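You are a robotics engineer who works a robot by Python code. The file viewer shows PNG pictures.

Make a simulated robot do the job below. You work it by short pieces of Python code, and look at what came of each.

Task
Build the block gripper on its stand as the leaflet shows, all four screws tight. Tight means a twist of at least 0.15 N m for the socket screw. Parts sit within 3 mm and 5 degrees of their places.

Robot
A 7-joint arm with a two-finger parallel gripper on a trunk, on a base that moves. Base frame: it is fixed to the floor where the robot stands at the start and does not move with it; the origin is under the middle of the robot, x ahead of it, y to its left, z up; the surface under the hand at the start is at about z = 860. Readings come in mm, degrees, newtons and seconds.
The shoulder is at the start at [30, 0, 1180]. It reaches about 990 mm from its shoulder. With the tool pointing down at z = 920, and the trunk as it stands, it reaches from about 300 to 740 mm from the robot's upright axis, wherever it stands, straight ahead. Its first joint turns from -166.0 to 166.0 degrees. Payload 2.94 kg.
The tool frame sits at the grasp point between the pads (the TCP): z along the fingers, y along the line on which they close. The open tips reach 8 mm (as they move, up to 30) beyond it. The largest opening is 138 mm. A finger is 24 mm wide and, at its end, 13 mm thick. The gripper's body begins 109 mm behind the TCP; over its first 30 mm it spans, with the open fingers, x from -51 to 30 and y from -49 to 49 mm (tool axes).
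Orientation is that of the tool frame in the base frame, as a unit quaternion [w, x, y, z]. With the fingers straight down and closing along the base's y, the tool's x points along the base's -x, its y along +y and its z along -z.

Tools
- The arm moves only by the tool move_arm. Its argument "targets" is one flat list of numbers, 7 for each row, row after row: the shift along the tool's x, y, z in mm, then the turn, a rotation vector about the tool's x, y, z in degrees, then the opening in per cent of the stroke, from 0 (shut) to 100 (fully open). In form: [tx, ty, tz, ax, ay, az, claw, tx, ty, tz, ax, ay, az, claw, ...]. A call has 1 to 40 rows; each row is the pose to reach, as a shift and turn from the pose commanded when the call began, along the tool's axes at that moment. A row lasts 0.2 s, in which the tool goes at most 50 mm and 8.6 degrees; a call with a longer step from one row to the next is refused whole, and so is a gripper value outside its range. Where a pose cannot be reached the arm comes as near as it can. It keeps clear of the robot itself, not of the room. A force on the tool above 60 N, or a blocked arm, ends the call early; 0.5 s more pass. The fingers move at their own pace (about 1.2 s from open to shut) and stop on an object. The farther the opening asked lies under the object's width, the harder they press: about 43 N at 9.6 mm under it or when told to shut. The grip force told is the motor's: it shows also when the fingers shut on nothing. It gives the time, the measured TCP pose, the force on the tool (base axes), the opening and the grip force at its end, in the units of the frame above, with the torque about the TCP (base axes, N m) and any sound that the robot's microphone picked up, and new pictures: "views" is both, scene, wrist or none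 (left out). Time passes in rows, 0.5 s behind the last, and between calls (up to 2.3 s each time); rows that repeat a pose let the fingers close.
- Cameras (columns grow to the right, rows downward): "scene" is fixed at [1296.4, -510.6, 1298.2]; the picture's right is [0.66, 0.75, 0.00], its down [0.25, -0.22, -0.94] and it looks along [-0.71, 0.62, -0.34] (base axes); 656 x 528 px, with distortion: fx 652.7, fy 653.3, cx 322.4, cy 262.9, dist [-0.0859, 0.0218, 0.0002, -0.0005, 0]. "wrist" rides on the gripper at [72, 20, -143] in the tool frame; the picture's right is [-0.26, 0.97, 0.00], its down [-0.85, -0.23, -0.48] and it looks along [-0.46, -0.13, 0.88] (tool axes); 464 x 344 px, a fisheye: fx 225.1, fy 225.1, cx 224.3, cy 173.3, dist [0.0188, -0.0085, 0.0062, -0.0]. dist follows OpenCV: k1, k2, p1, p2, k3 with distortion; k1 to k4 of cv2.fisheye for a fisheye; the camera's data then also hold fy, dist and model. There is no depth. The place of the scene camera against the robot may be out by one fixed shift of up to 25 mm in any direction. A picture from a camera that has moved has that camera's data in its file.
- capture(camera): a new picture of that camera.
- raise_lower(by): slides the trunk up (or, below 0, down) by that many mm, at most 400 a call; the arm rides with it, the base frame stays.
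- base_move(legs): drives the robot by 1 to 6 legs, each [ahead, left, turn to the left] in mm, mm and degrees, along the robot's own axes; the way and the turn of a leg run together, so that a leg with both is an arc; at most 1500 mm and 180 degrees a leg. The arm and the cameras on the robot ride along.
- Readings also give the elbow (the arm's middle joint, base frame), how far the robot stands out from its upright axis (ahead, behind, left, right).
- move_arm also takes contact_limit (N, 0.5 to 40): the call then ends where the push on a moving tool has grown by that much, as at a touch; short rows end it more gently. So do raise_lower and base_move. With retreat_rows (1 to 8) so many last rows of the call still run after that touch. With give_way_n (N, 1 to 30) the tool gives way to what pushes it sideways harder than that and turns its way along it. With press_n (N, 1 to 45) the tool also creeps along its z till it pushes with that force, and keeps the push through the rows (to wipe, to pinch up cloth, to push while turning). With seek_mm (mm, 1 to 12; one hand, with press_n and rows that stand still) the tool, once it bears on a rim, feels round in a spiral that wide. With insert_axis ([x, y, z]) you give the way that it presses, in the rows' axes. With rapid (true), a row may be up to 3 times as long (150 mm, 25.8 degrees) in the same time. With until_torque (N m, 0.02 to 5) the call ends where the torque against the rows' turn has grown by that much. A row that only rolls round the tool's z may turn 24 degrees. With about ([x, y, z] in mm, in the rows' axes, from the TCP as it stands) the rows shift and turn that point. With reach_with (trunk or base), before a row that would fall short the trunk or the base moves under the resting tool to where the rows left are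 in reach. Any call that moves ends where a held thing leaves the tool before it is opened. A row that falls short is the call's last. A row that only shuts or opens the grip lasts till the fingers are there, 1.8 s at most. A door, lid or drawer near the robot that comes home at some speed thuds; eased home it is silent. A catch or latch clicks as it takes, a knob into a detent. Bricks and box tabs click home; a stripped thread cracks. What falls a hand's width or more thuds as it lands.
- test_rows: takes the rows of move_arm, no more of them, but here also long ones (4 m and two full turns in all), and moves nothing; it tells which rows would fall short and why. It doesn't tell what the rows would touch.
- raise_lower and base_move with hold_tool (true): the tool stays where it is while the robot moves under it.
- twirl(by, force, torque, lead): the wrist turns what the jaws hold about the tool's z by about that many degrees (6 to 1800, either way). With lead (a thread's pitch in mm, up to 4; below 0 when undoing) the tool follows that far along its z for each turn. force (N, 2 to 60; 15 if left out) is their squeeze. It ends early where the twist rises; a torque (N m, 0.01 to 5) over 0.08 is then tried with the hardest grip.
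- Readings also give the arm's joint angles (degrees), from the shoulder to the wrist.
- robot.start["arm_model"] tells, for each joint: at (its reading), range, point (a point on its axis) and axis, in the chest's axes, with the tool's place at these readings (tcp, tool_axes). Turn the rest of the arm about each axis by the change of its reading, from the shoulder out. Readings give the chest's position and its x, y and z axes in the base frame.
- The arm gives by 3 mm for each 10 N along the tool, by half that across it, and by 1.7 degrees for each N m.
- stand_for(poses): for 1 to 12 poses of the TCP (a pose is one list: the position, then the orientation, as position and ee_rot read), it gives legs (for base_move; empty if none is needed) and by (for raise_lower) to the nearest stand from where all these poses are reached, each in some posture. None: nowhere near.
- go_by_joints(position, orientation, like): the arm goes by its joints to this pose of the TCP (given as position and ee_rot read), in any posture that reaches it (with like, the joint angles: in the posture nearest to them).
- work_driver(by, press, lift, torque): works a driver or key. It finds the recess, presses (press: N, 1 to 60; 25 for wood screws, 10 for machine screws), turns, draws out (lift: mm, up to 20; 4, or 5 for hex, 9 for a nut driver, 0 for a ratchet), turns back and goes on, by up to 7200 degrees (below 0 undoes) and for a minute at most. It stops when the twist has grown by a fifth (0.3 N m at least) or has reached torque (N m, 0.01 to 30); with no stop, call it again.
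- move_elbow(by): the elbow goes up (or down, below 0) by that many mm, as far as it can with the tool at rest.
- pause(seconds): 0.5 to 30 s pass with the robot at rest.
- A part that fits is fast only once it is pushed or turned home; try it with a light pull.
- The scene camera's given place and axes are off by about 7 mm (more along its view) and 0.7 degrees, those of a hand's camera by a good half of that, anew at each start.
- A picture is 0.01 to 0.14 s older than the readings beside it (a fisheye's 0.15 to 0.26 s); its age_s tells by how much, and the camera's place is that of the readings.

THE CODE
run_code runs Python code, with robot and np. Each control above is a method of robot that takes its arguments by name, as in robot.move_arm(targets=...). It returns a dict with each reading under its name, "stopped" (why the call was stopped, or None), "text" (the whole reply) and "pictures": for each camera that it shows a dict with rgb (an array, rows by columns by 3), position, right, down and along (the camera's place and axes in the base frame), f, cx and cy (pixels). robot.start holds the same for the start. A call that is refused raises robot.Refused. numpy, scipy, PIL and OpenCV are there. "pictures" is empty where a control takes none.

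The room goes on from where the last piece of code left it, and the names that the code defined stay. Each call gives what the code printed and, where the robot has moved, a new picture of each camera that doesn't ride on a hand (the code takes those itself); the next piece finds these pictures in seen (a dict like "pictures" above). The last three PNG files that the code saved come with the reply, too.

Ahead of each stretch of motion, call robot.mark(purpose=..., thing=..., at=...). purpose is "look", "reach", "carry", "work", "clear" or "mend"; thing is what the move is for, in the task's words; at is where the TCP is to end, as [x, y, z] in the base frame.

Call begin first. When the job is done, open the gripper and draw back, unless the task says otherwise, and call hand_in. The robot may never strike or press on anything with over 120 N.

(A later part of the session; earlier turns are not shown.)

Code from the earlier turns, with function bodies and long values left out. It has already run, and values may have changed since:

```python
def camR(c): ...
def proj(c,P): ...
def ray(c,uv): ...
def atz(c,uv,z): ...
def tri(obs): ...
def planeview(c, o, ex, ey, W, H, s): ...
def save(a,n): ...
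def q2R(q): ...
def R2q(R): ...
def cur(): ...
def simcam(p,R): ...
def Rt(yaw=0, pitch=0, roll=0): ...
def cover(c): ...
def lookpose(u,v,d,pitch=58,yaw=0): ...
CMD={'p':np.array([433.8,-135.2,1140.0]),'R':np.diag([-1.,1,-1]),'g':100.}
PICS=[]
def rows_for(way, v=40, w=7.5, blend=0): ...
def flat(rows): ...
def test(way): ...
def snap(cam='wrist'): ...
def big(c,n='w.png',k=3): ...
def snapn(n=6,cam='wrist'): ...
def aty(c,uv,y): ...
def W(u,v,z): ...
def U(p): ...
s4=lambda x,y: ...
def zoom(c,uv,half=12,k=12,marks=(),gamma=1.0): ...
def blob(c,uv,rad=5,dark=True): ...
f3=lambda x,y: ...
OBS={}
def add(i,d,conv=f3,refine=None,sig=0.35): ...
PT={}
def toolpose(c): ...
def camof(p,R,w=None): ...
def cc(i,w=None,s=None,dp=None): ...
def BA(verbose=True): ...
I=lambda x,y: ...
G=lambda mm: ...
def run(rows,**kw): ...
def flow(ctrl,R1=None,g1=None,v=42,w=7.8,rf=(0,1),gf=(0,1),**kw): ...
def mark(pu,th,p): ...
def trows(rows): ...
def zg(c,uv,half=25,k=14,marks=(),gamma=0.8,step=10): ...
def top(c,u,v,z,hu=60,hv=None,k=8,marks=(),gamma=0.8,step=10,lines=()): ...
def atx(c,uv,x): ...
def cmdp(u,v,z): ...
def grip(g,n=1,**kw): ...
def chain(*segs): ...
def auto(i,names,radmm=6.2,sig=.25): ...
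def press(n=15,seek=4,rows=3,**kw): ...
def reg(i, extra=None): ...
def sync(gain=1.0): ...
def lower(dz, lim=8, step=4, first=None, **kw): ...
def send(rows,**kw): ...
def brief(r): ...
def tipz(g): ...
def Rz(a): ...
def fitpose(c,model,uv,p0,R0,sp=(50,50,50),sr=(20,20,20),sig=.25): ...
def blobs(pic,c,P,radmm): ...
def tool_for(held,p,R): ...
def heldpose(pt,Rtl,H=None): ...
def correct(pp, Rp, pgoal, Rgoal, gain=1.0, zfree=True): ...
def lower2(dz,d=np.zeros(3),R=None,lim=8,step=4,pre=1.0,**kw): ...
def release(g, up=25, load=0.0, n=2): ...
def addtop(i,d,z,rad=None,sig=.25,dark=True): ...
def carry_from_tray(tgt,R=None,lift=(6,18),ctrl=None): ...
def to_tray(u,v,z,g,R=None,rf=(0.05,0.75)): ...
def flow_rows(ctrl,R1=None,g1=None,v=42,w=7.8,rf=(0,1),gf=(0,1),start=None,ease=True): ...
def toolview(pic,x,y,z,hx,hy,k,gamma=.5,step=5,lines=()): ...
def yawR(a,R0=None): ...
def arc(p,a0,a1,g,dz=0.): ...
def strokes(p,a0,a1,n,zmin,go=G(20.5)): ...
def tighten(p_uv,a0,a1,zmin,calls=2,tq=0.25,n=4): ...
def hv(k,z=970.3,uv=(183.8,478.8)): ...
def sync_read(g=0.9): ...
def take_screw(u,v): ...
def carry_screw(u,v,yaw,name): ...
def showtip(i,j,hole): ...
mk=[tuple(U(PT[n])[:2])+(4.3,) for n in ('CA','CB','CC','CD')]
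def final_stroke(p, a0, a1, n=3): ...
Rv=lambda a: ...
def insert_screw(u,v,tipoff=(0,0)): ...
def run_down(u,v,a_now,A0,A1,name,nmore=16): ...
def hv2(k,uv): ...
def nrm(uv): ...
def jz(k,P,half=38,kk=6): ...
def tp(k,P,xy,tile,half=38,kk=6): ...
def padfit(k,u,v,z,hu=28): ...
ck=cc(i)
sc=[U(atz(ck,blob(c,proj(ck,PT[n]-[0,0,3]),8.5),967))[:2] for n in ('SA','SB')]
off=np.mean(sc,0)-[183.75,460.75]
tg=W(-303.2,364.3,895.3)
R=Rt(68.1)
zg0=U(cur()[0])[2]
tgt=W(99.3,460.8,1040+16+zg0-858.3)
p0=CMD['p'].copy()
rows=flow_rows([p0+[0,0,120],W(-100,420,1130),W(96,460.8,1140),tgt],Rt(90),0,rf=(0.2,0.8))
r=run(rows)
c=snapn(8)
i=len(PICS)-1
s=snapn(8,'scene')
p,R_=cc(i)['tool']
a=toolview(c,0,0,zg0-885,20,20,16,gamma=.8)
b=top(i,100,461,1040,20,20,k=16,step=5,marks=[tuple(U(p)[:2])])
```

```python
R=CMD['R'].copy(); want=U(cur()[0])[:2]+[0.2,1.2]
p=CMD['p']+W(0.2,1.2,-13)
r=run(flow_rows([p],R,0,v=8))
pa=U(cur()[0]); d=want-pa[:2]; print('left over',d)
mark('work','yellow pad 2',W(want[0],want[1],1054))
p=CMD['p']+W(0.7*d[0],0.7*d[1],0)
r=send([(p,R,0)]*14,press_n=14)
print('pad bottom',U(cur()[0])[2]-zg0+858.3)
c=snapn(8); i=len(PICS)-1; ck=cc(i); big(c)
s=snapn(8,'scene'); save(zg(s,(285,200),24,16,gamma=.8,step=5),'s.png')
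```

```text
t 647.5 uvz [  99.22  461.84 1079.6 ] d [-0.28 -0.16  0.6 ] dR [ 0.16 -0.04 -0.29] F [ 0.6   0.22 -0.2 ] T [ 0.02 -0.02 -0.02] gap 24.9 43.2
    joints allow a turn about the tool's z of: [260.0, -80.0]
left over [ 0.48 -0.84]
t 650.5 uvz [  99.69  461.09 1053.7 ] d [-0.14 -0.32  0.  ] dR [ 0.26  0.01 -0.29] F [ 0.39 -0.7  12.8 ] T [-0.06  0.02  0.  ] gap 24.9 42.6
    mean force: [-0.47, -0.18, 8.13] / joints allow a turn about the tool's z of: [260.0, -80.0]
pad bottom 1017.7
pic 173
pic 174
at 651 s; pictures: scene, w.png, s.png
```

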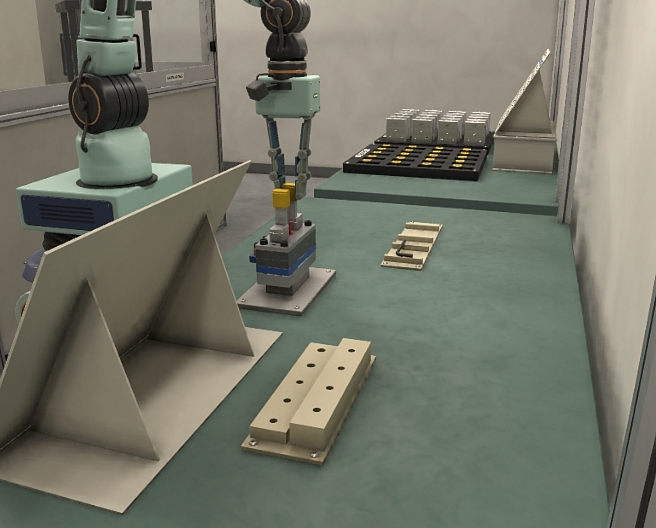

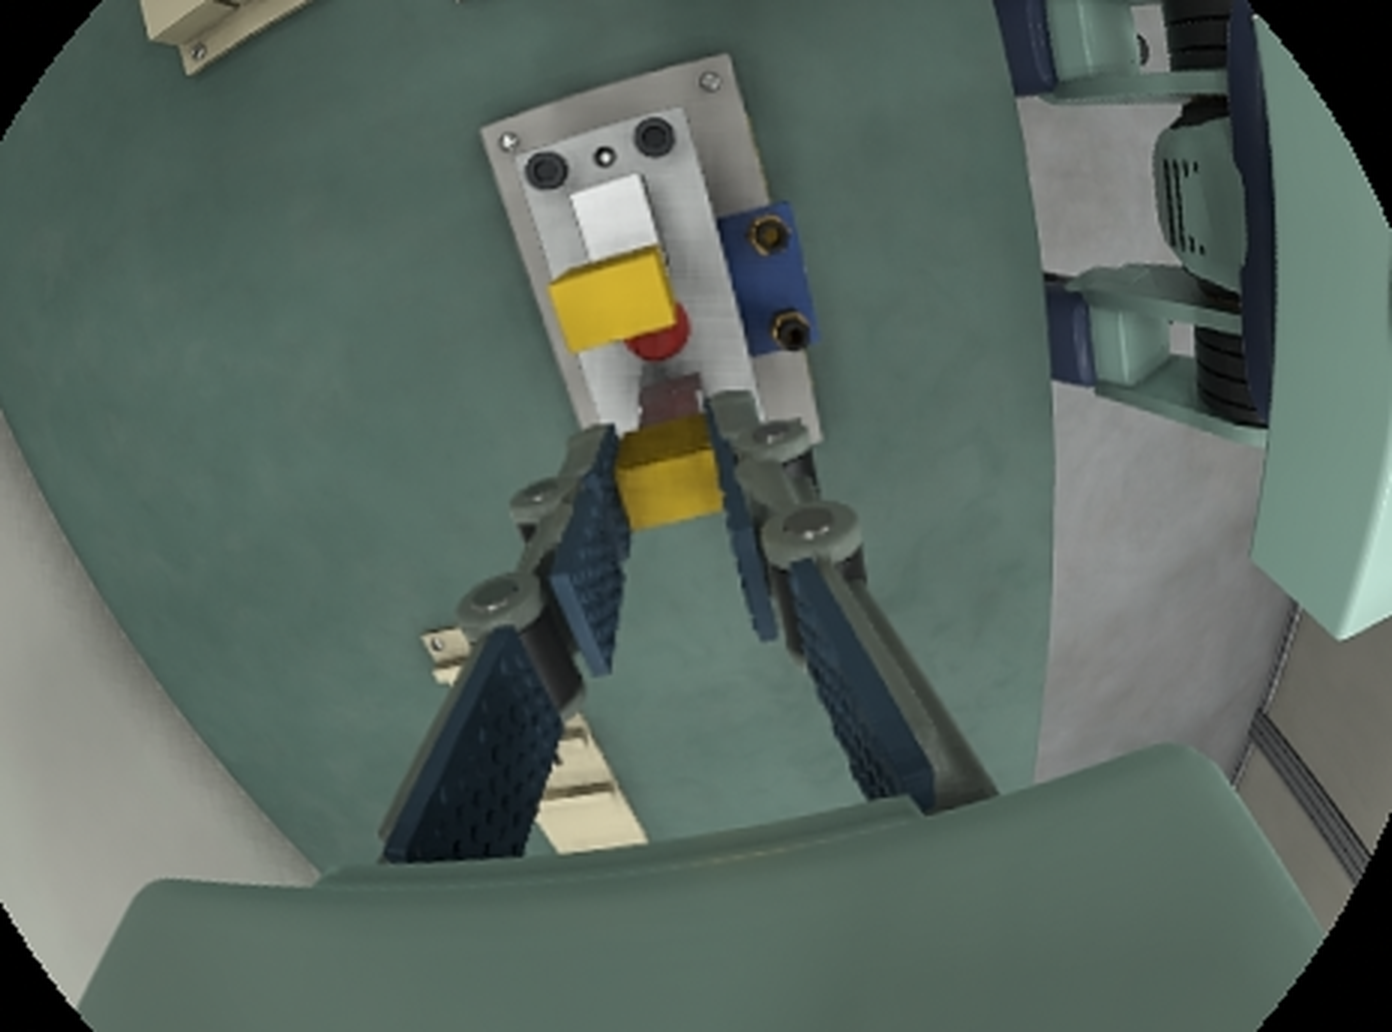

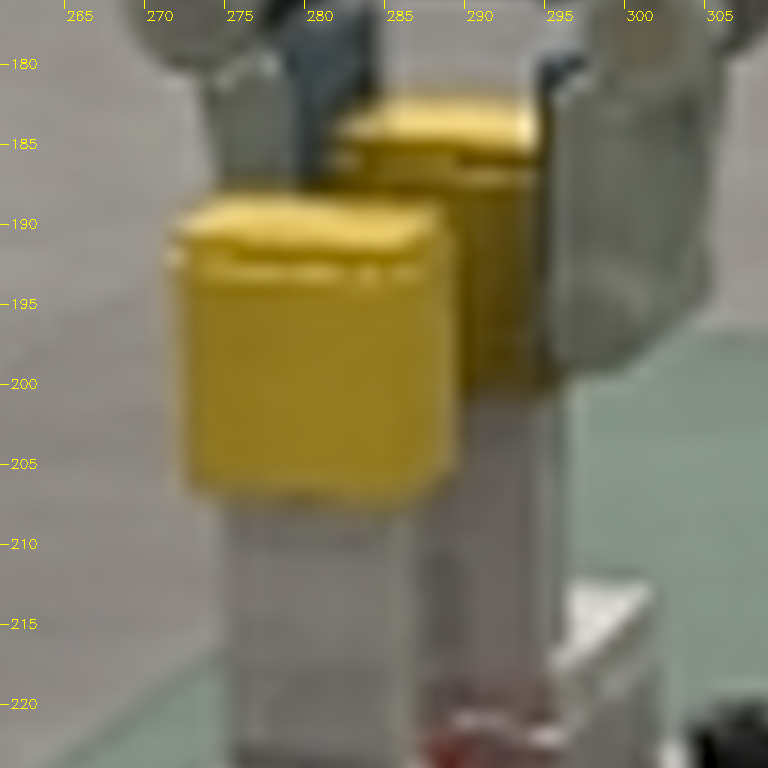

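```python
i=173; ck=cc(i); c=PICS[i]
add(i,{'BR':(509,141),'FR':(710,81)},sig=0.4)
for n in ('SA','SB'):
    OBS[(i,n+'m')]=(blob(c,proj(ck,PT[n]-[0,0,2]),8.0),0.3); PT[n+'m']=PT[n]-[0,0,2]
p,R_=reg(i); print('pad 2 centre',U(p+R_@[-2.7,0,22]))
print('pad 1',padfit(i,145,461,1044.5,20))
save(np.hstack([top(i,165,461,984.5,25,25,k=13,step=5),top(i,112,461,984.5,25,25,k=13,step=5)]),'a.png')
save(top(i,172,461,962.1,25,30,k=12,step=5,marks=[(183.75,460.8,3)]),'b.png')
```

```text
reg 173 dp [-0.47 -0.65  0.06 -0.    0.03 -0.03] rms 0.14 tool [ 100.61  460.66 1053.5 ] minus cmd [ 0.78 -0.75 -0.2 ] rot [ 0.22  0.01 -0.38] rot abs [ 0.18 -0.17 89.62]
pad 2 centre [  97.91  460.76 1031.5 ]
pad 1 [145.2 461.1  24.8  16.8  90. ]
at 651 s; pictures: a.png, b.png
```

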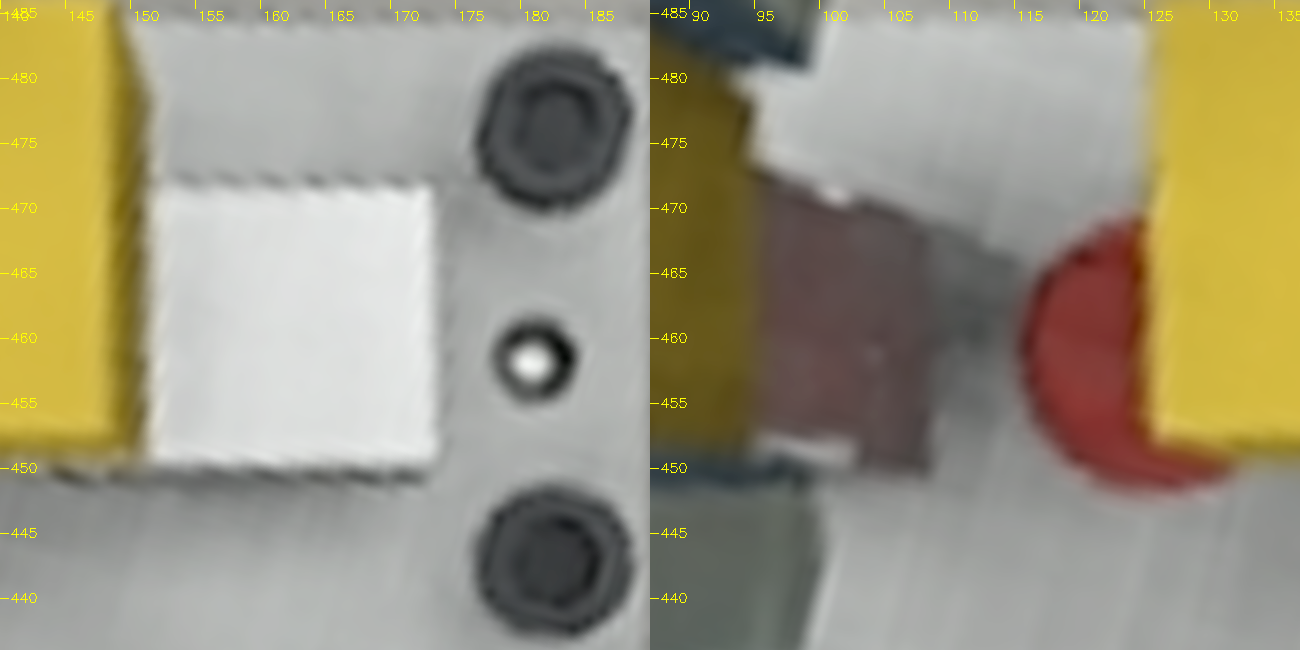

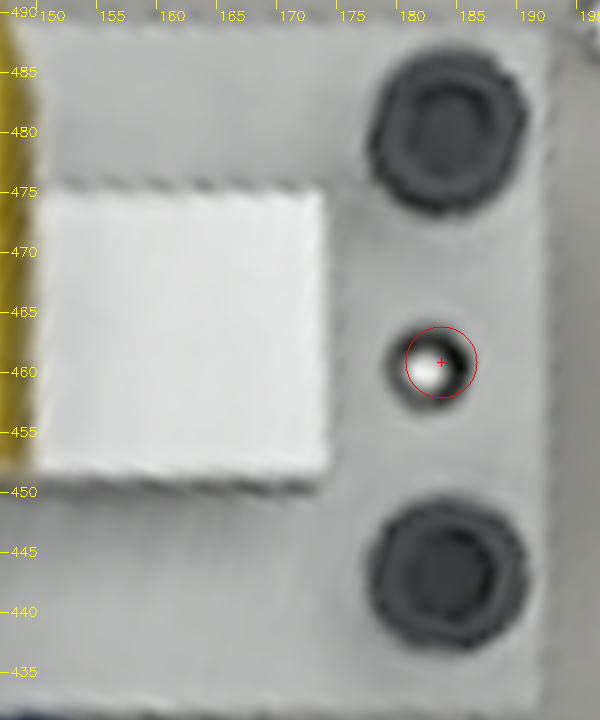

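```python
p0=CMD['p'].copy(); CMD['p']=p0-[0,0,4.2]
p=p0+W(1.4,0,-0.4)
r=send([(p0+[0,0,-0.4],R,0),(p,R,0),(p,R,0)])
mark('clear','yellow pad 2',W(105,400,1150))
r=run(release(G(37),34,0))
c=snapn(8); i1=len(PICS)-1
tg=W(118,445,1150)
r=run(flow_rows([CMD['p']+[0,0,35],tg],Rt(85),G(80),gf=(0.2,1)))
c=snapn(10); i=len(PICS)-1; big(c)
s=snapn(10,'scene'); j=len(PICS)-1
save(zg(s,(285,245),72,6,gamma=.8),'s.png')
save(top(i,122.8,455,962.1,85,55,k=8,marks=mk),'a.png')
```

```text
t 651.2 uvz [  99.88  459.46 1053.3 ] d [-1.36 -1.95  0.  ] dR [ 0.2   0.11 -0.29] F [-2.08 -0.73  4.8 ] T [0.   0.02 0.02] gap 24.9 42.9
    joints allow a turn about the tool's z of: [260.0, -80.0]
t 652.9 uvz [ 101.78  460.29 1087.  ] d [ 0.55 -1.12 -0.3 ] dR [ 0.2   0.11 -0.29] F [ 0.26 -0.16 -0.6 ] T [ 0.01 -0.02 -0.03] gap 36.8 0.0
    joints allow a turn about the tool's z of: [260.0, -80.0]
pic 175
t 654.9 uvz [ 117.58  446.04 1150.8 ] d [-0.42  1.04  0.8 ] dR [-0.1  -0.05 -0.07] F [-0.24 -0.79 -0.7 ] T [-0.01 -0.02 -0.01] gap 79.0 0.0
    joints allow a turn about the tool's z of: [0.0, -80.0]
pic 176
pic 177
at 655 s; pictures: scene, w.png, s.png, a.png
```

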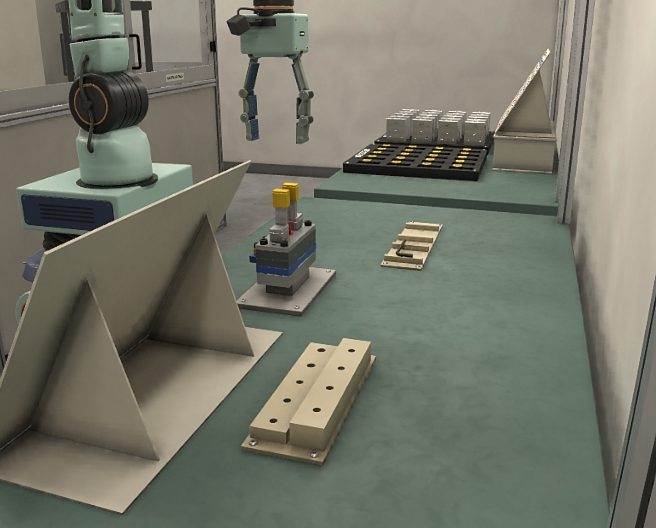

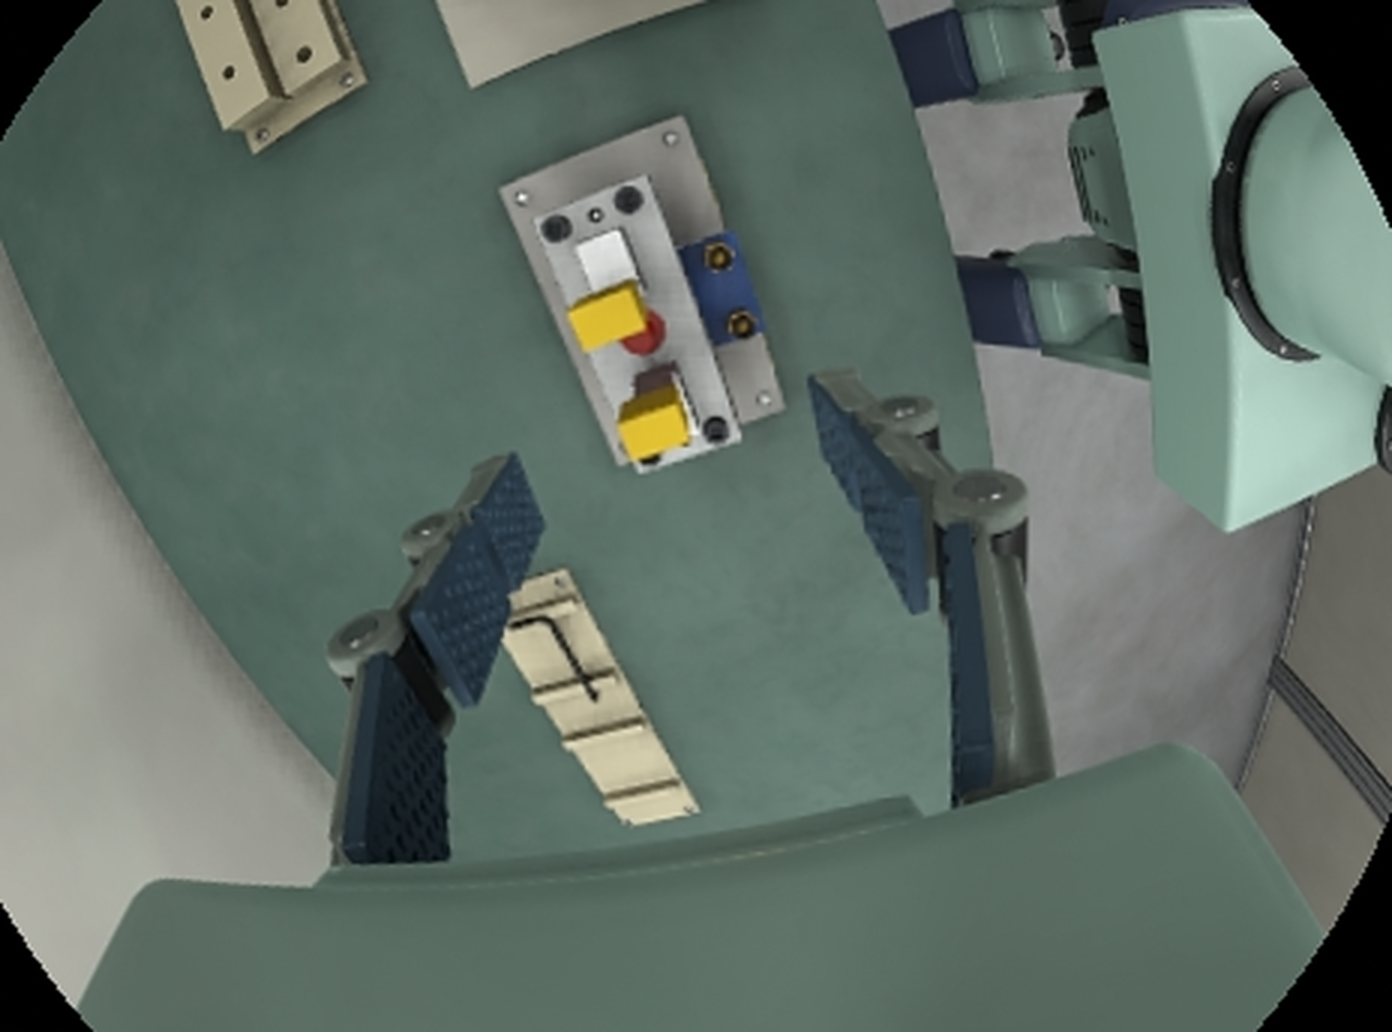

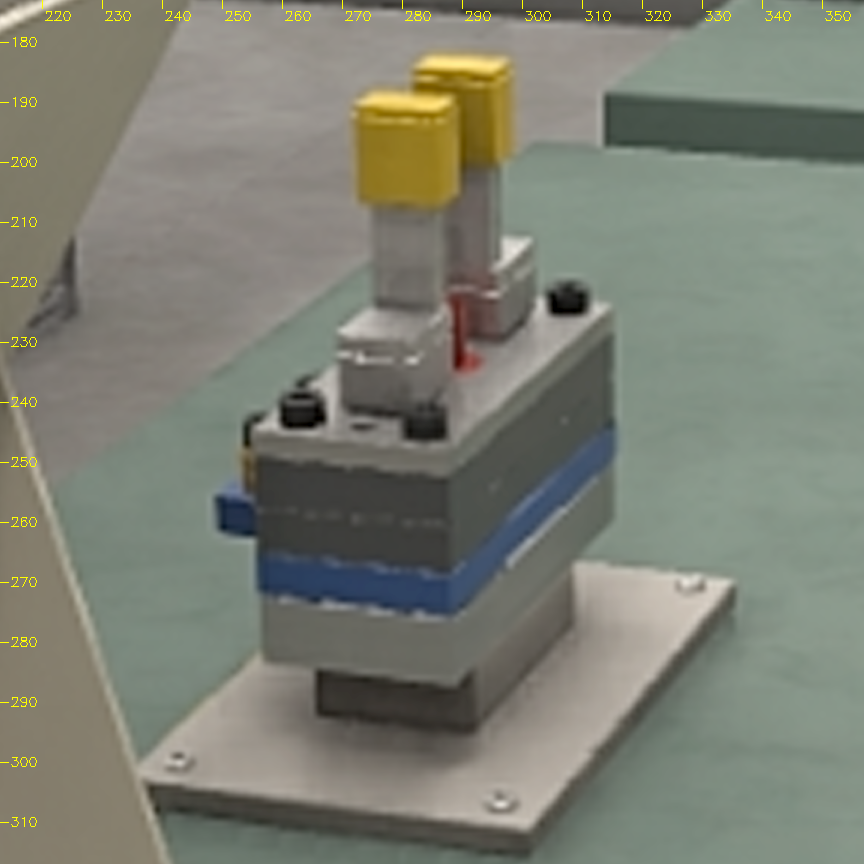

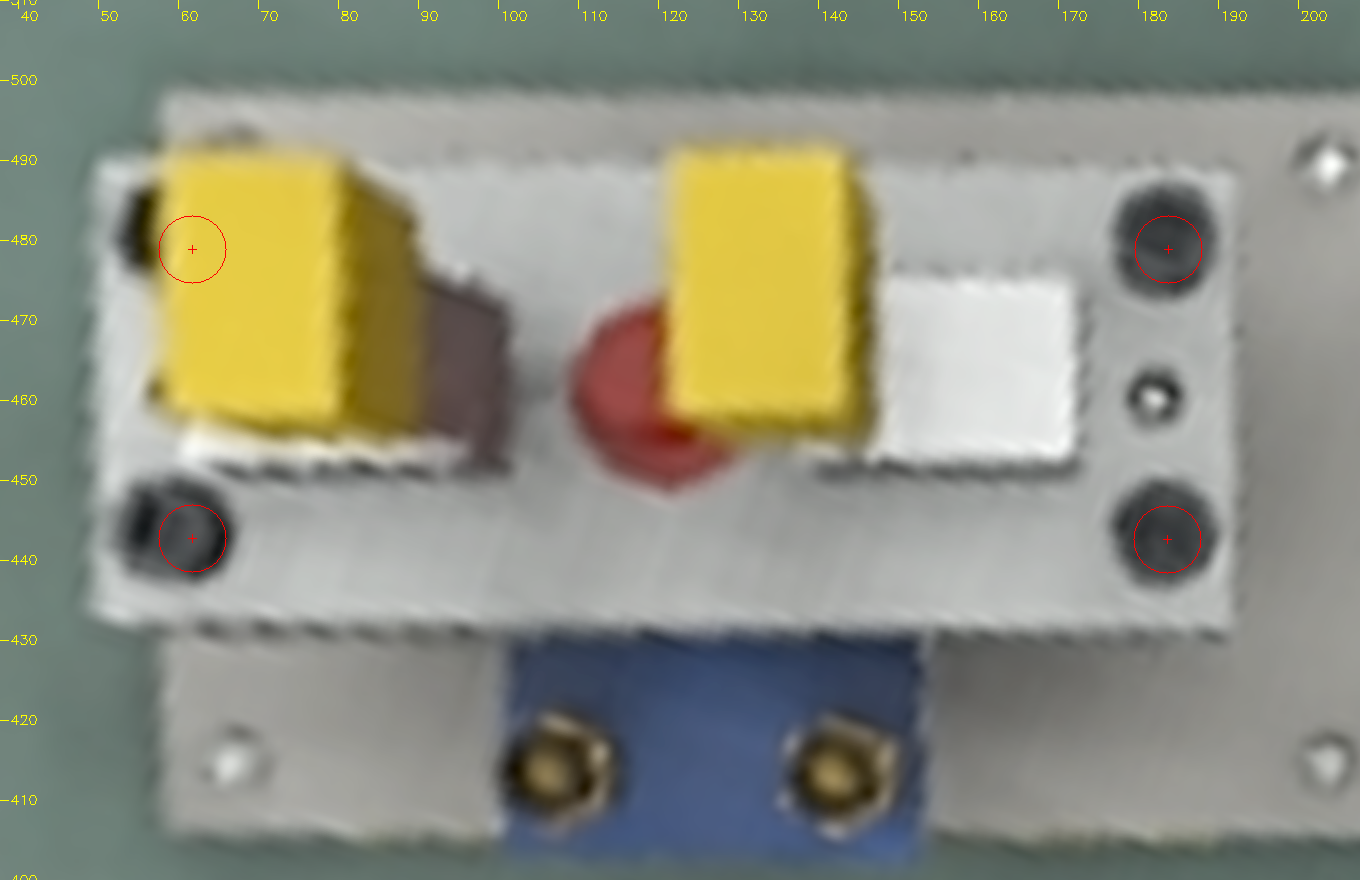

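```python
def bright(k,n,rad):
    uv=proj(cc(k),PT[n]); return blob(PICS[k],uv,rad,dark=False)
for k in (175,176):
    ck=cc(k); c=PICS[k]
    for n in ('SA','SB'):
        rad=6.5*225/np.linalg.norm(PT[n]-ck['position'])+1.3
        OBS[(k,n+'m')]=(blob(c,proj(ck,PT[n+'m']),rad),0.3)
    if k==176: add(k,{'BR':(521,197),'FR':(670,138),'FL':(764,398)},sig=0.4)
    reg(k)
    print(k,'right pad',padfit(k,145.8,460.8,1044.5,18),'left pad',padfit(k,99.8,460.8,1044.5,18))
L=lambda u0,u1,h:[(u0,460.8-h),(u1,460.8-h),(u1,460.8+h),(u0,460.8+h)]
a=top(176,122.8,460.8,1044.5,40,20,k=15,step=5,lines=[L(91.5,108.1,12.3),L(137.5,154.1,12.3)])
b=top(176,122.8,460.8,984.5,60,20,k=10,step=5,lines=[L(71.8,104.3,11),L(141.3,173.8,11)])
save(np.vstack([a,b]),'a.png')
```

```text
reg 175 dp [-0.43 -0.49  0.03 -0.03  0.02 -0.03] rms 0.13 tool [ 102.08  459.68 1086.58] minus cmd [ 0.84 -1.73 -0.72] rot [ 0.13  0.02 -0.37] rot abs [ 0.12 -0.09 89.63]
175 right pad [145.  461.1  24.3  17.   90.7] left pad [ 97.6 460.7  26.2  17.4  89.4]
reg 176 dp [ 0.12 -0.31  0.05 -0.02  0.02 -0.01] rms 0.16 tool [ 117.75  446.07 1149.96] minus cmd [-0.25  1.07 -0.04] rot [-0.08 -0.05 -0.11] rot abs [-0.11  0.02 84.89]
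176 right pad [144.6 461.3  25.   17.5  91. ] left pad [ 97.  460.2  27.9  17.6  90. ]
at 655 s; pictures: a.png
```

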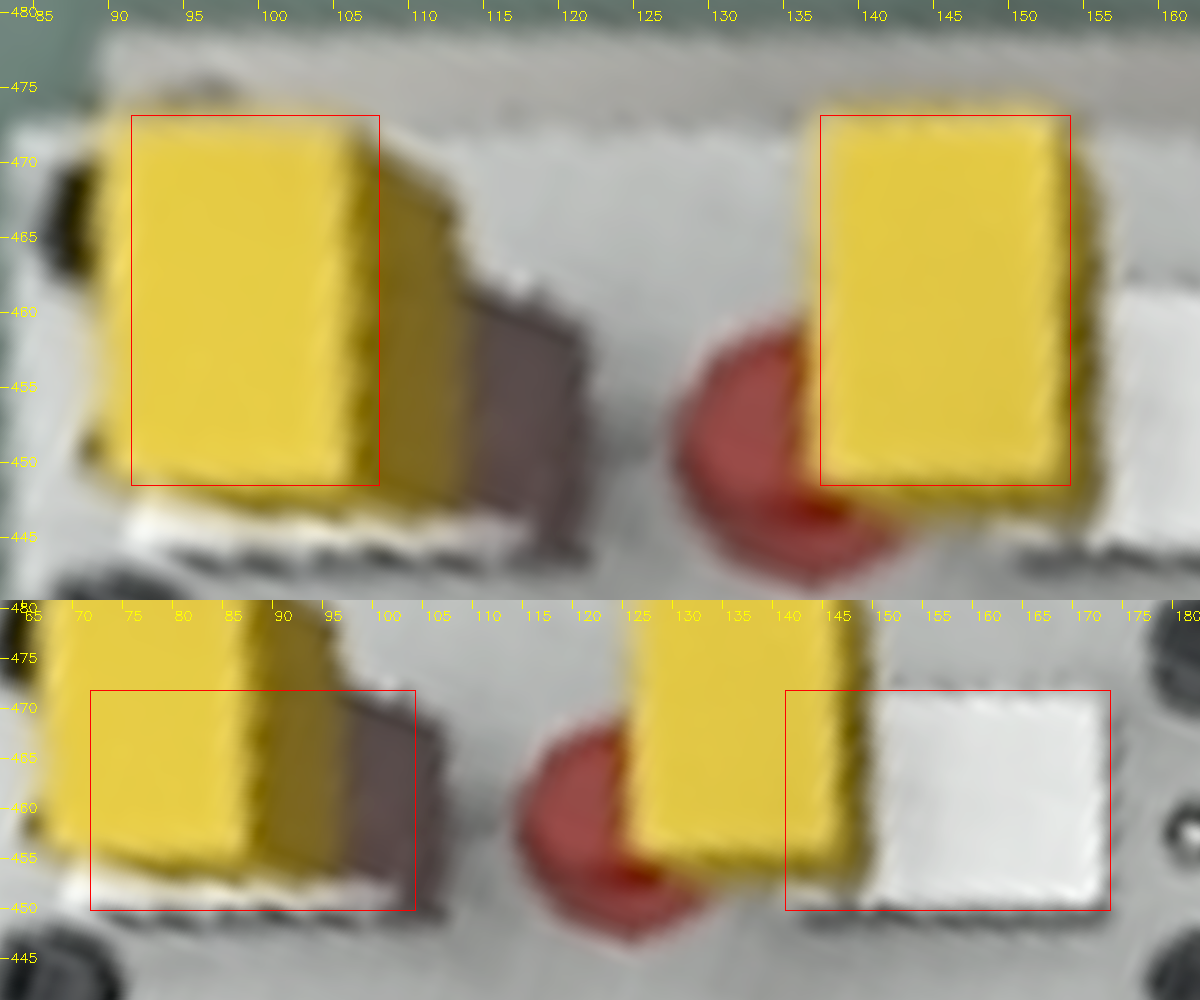

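Request:
hand_in()

```text
Handed in.
```

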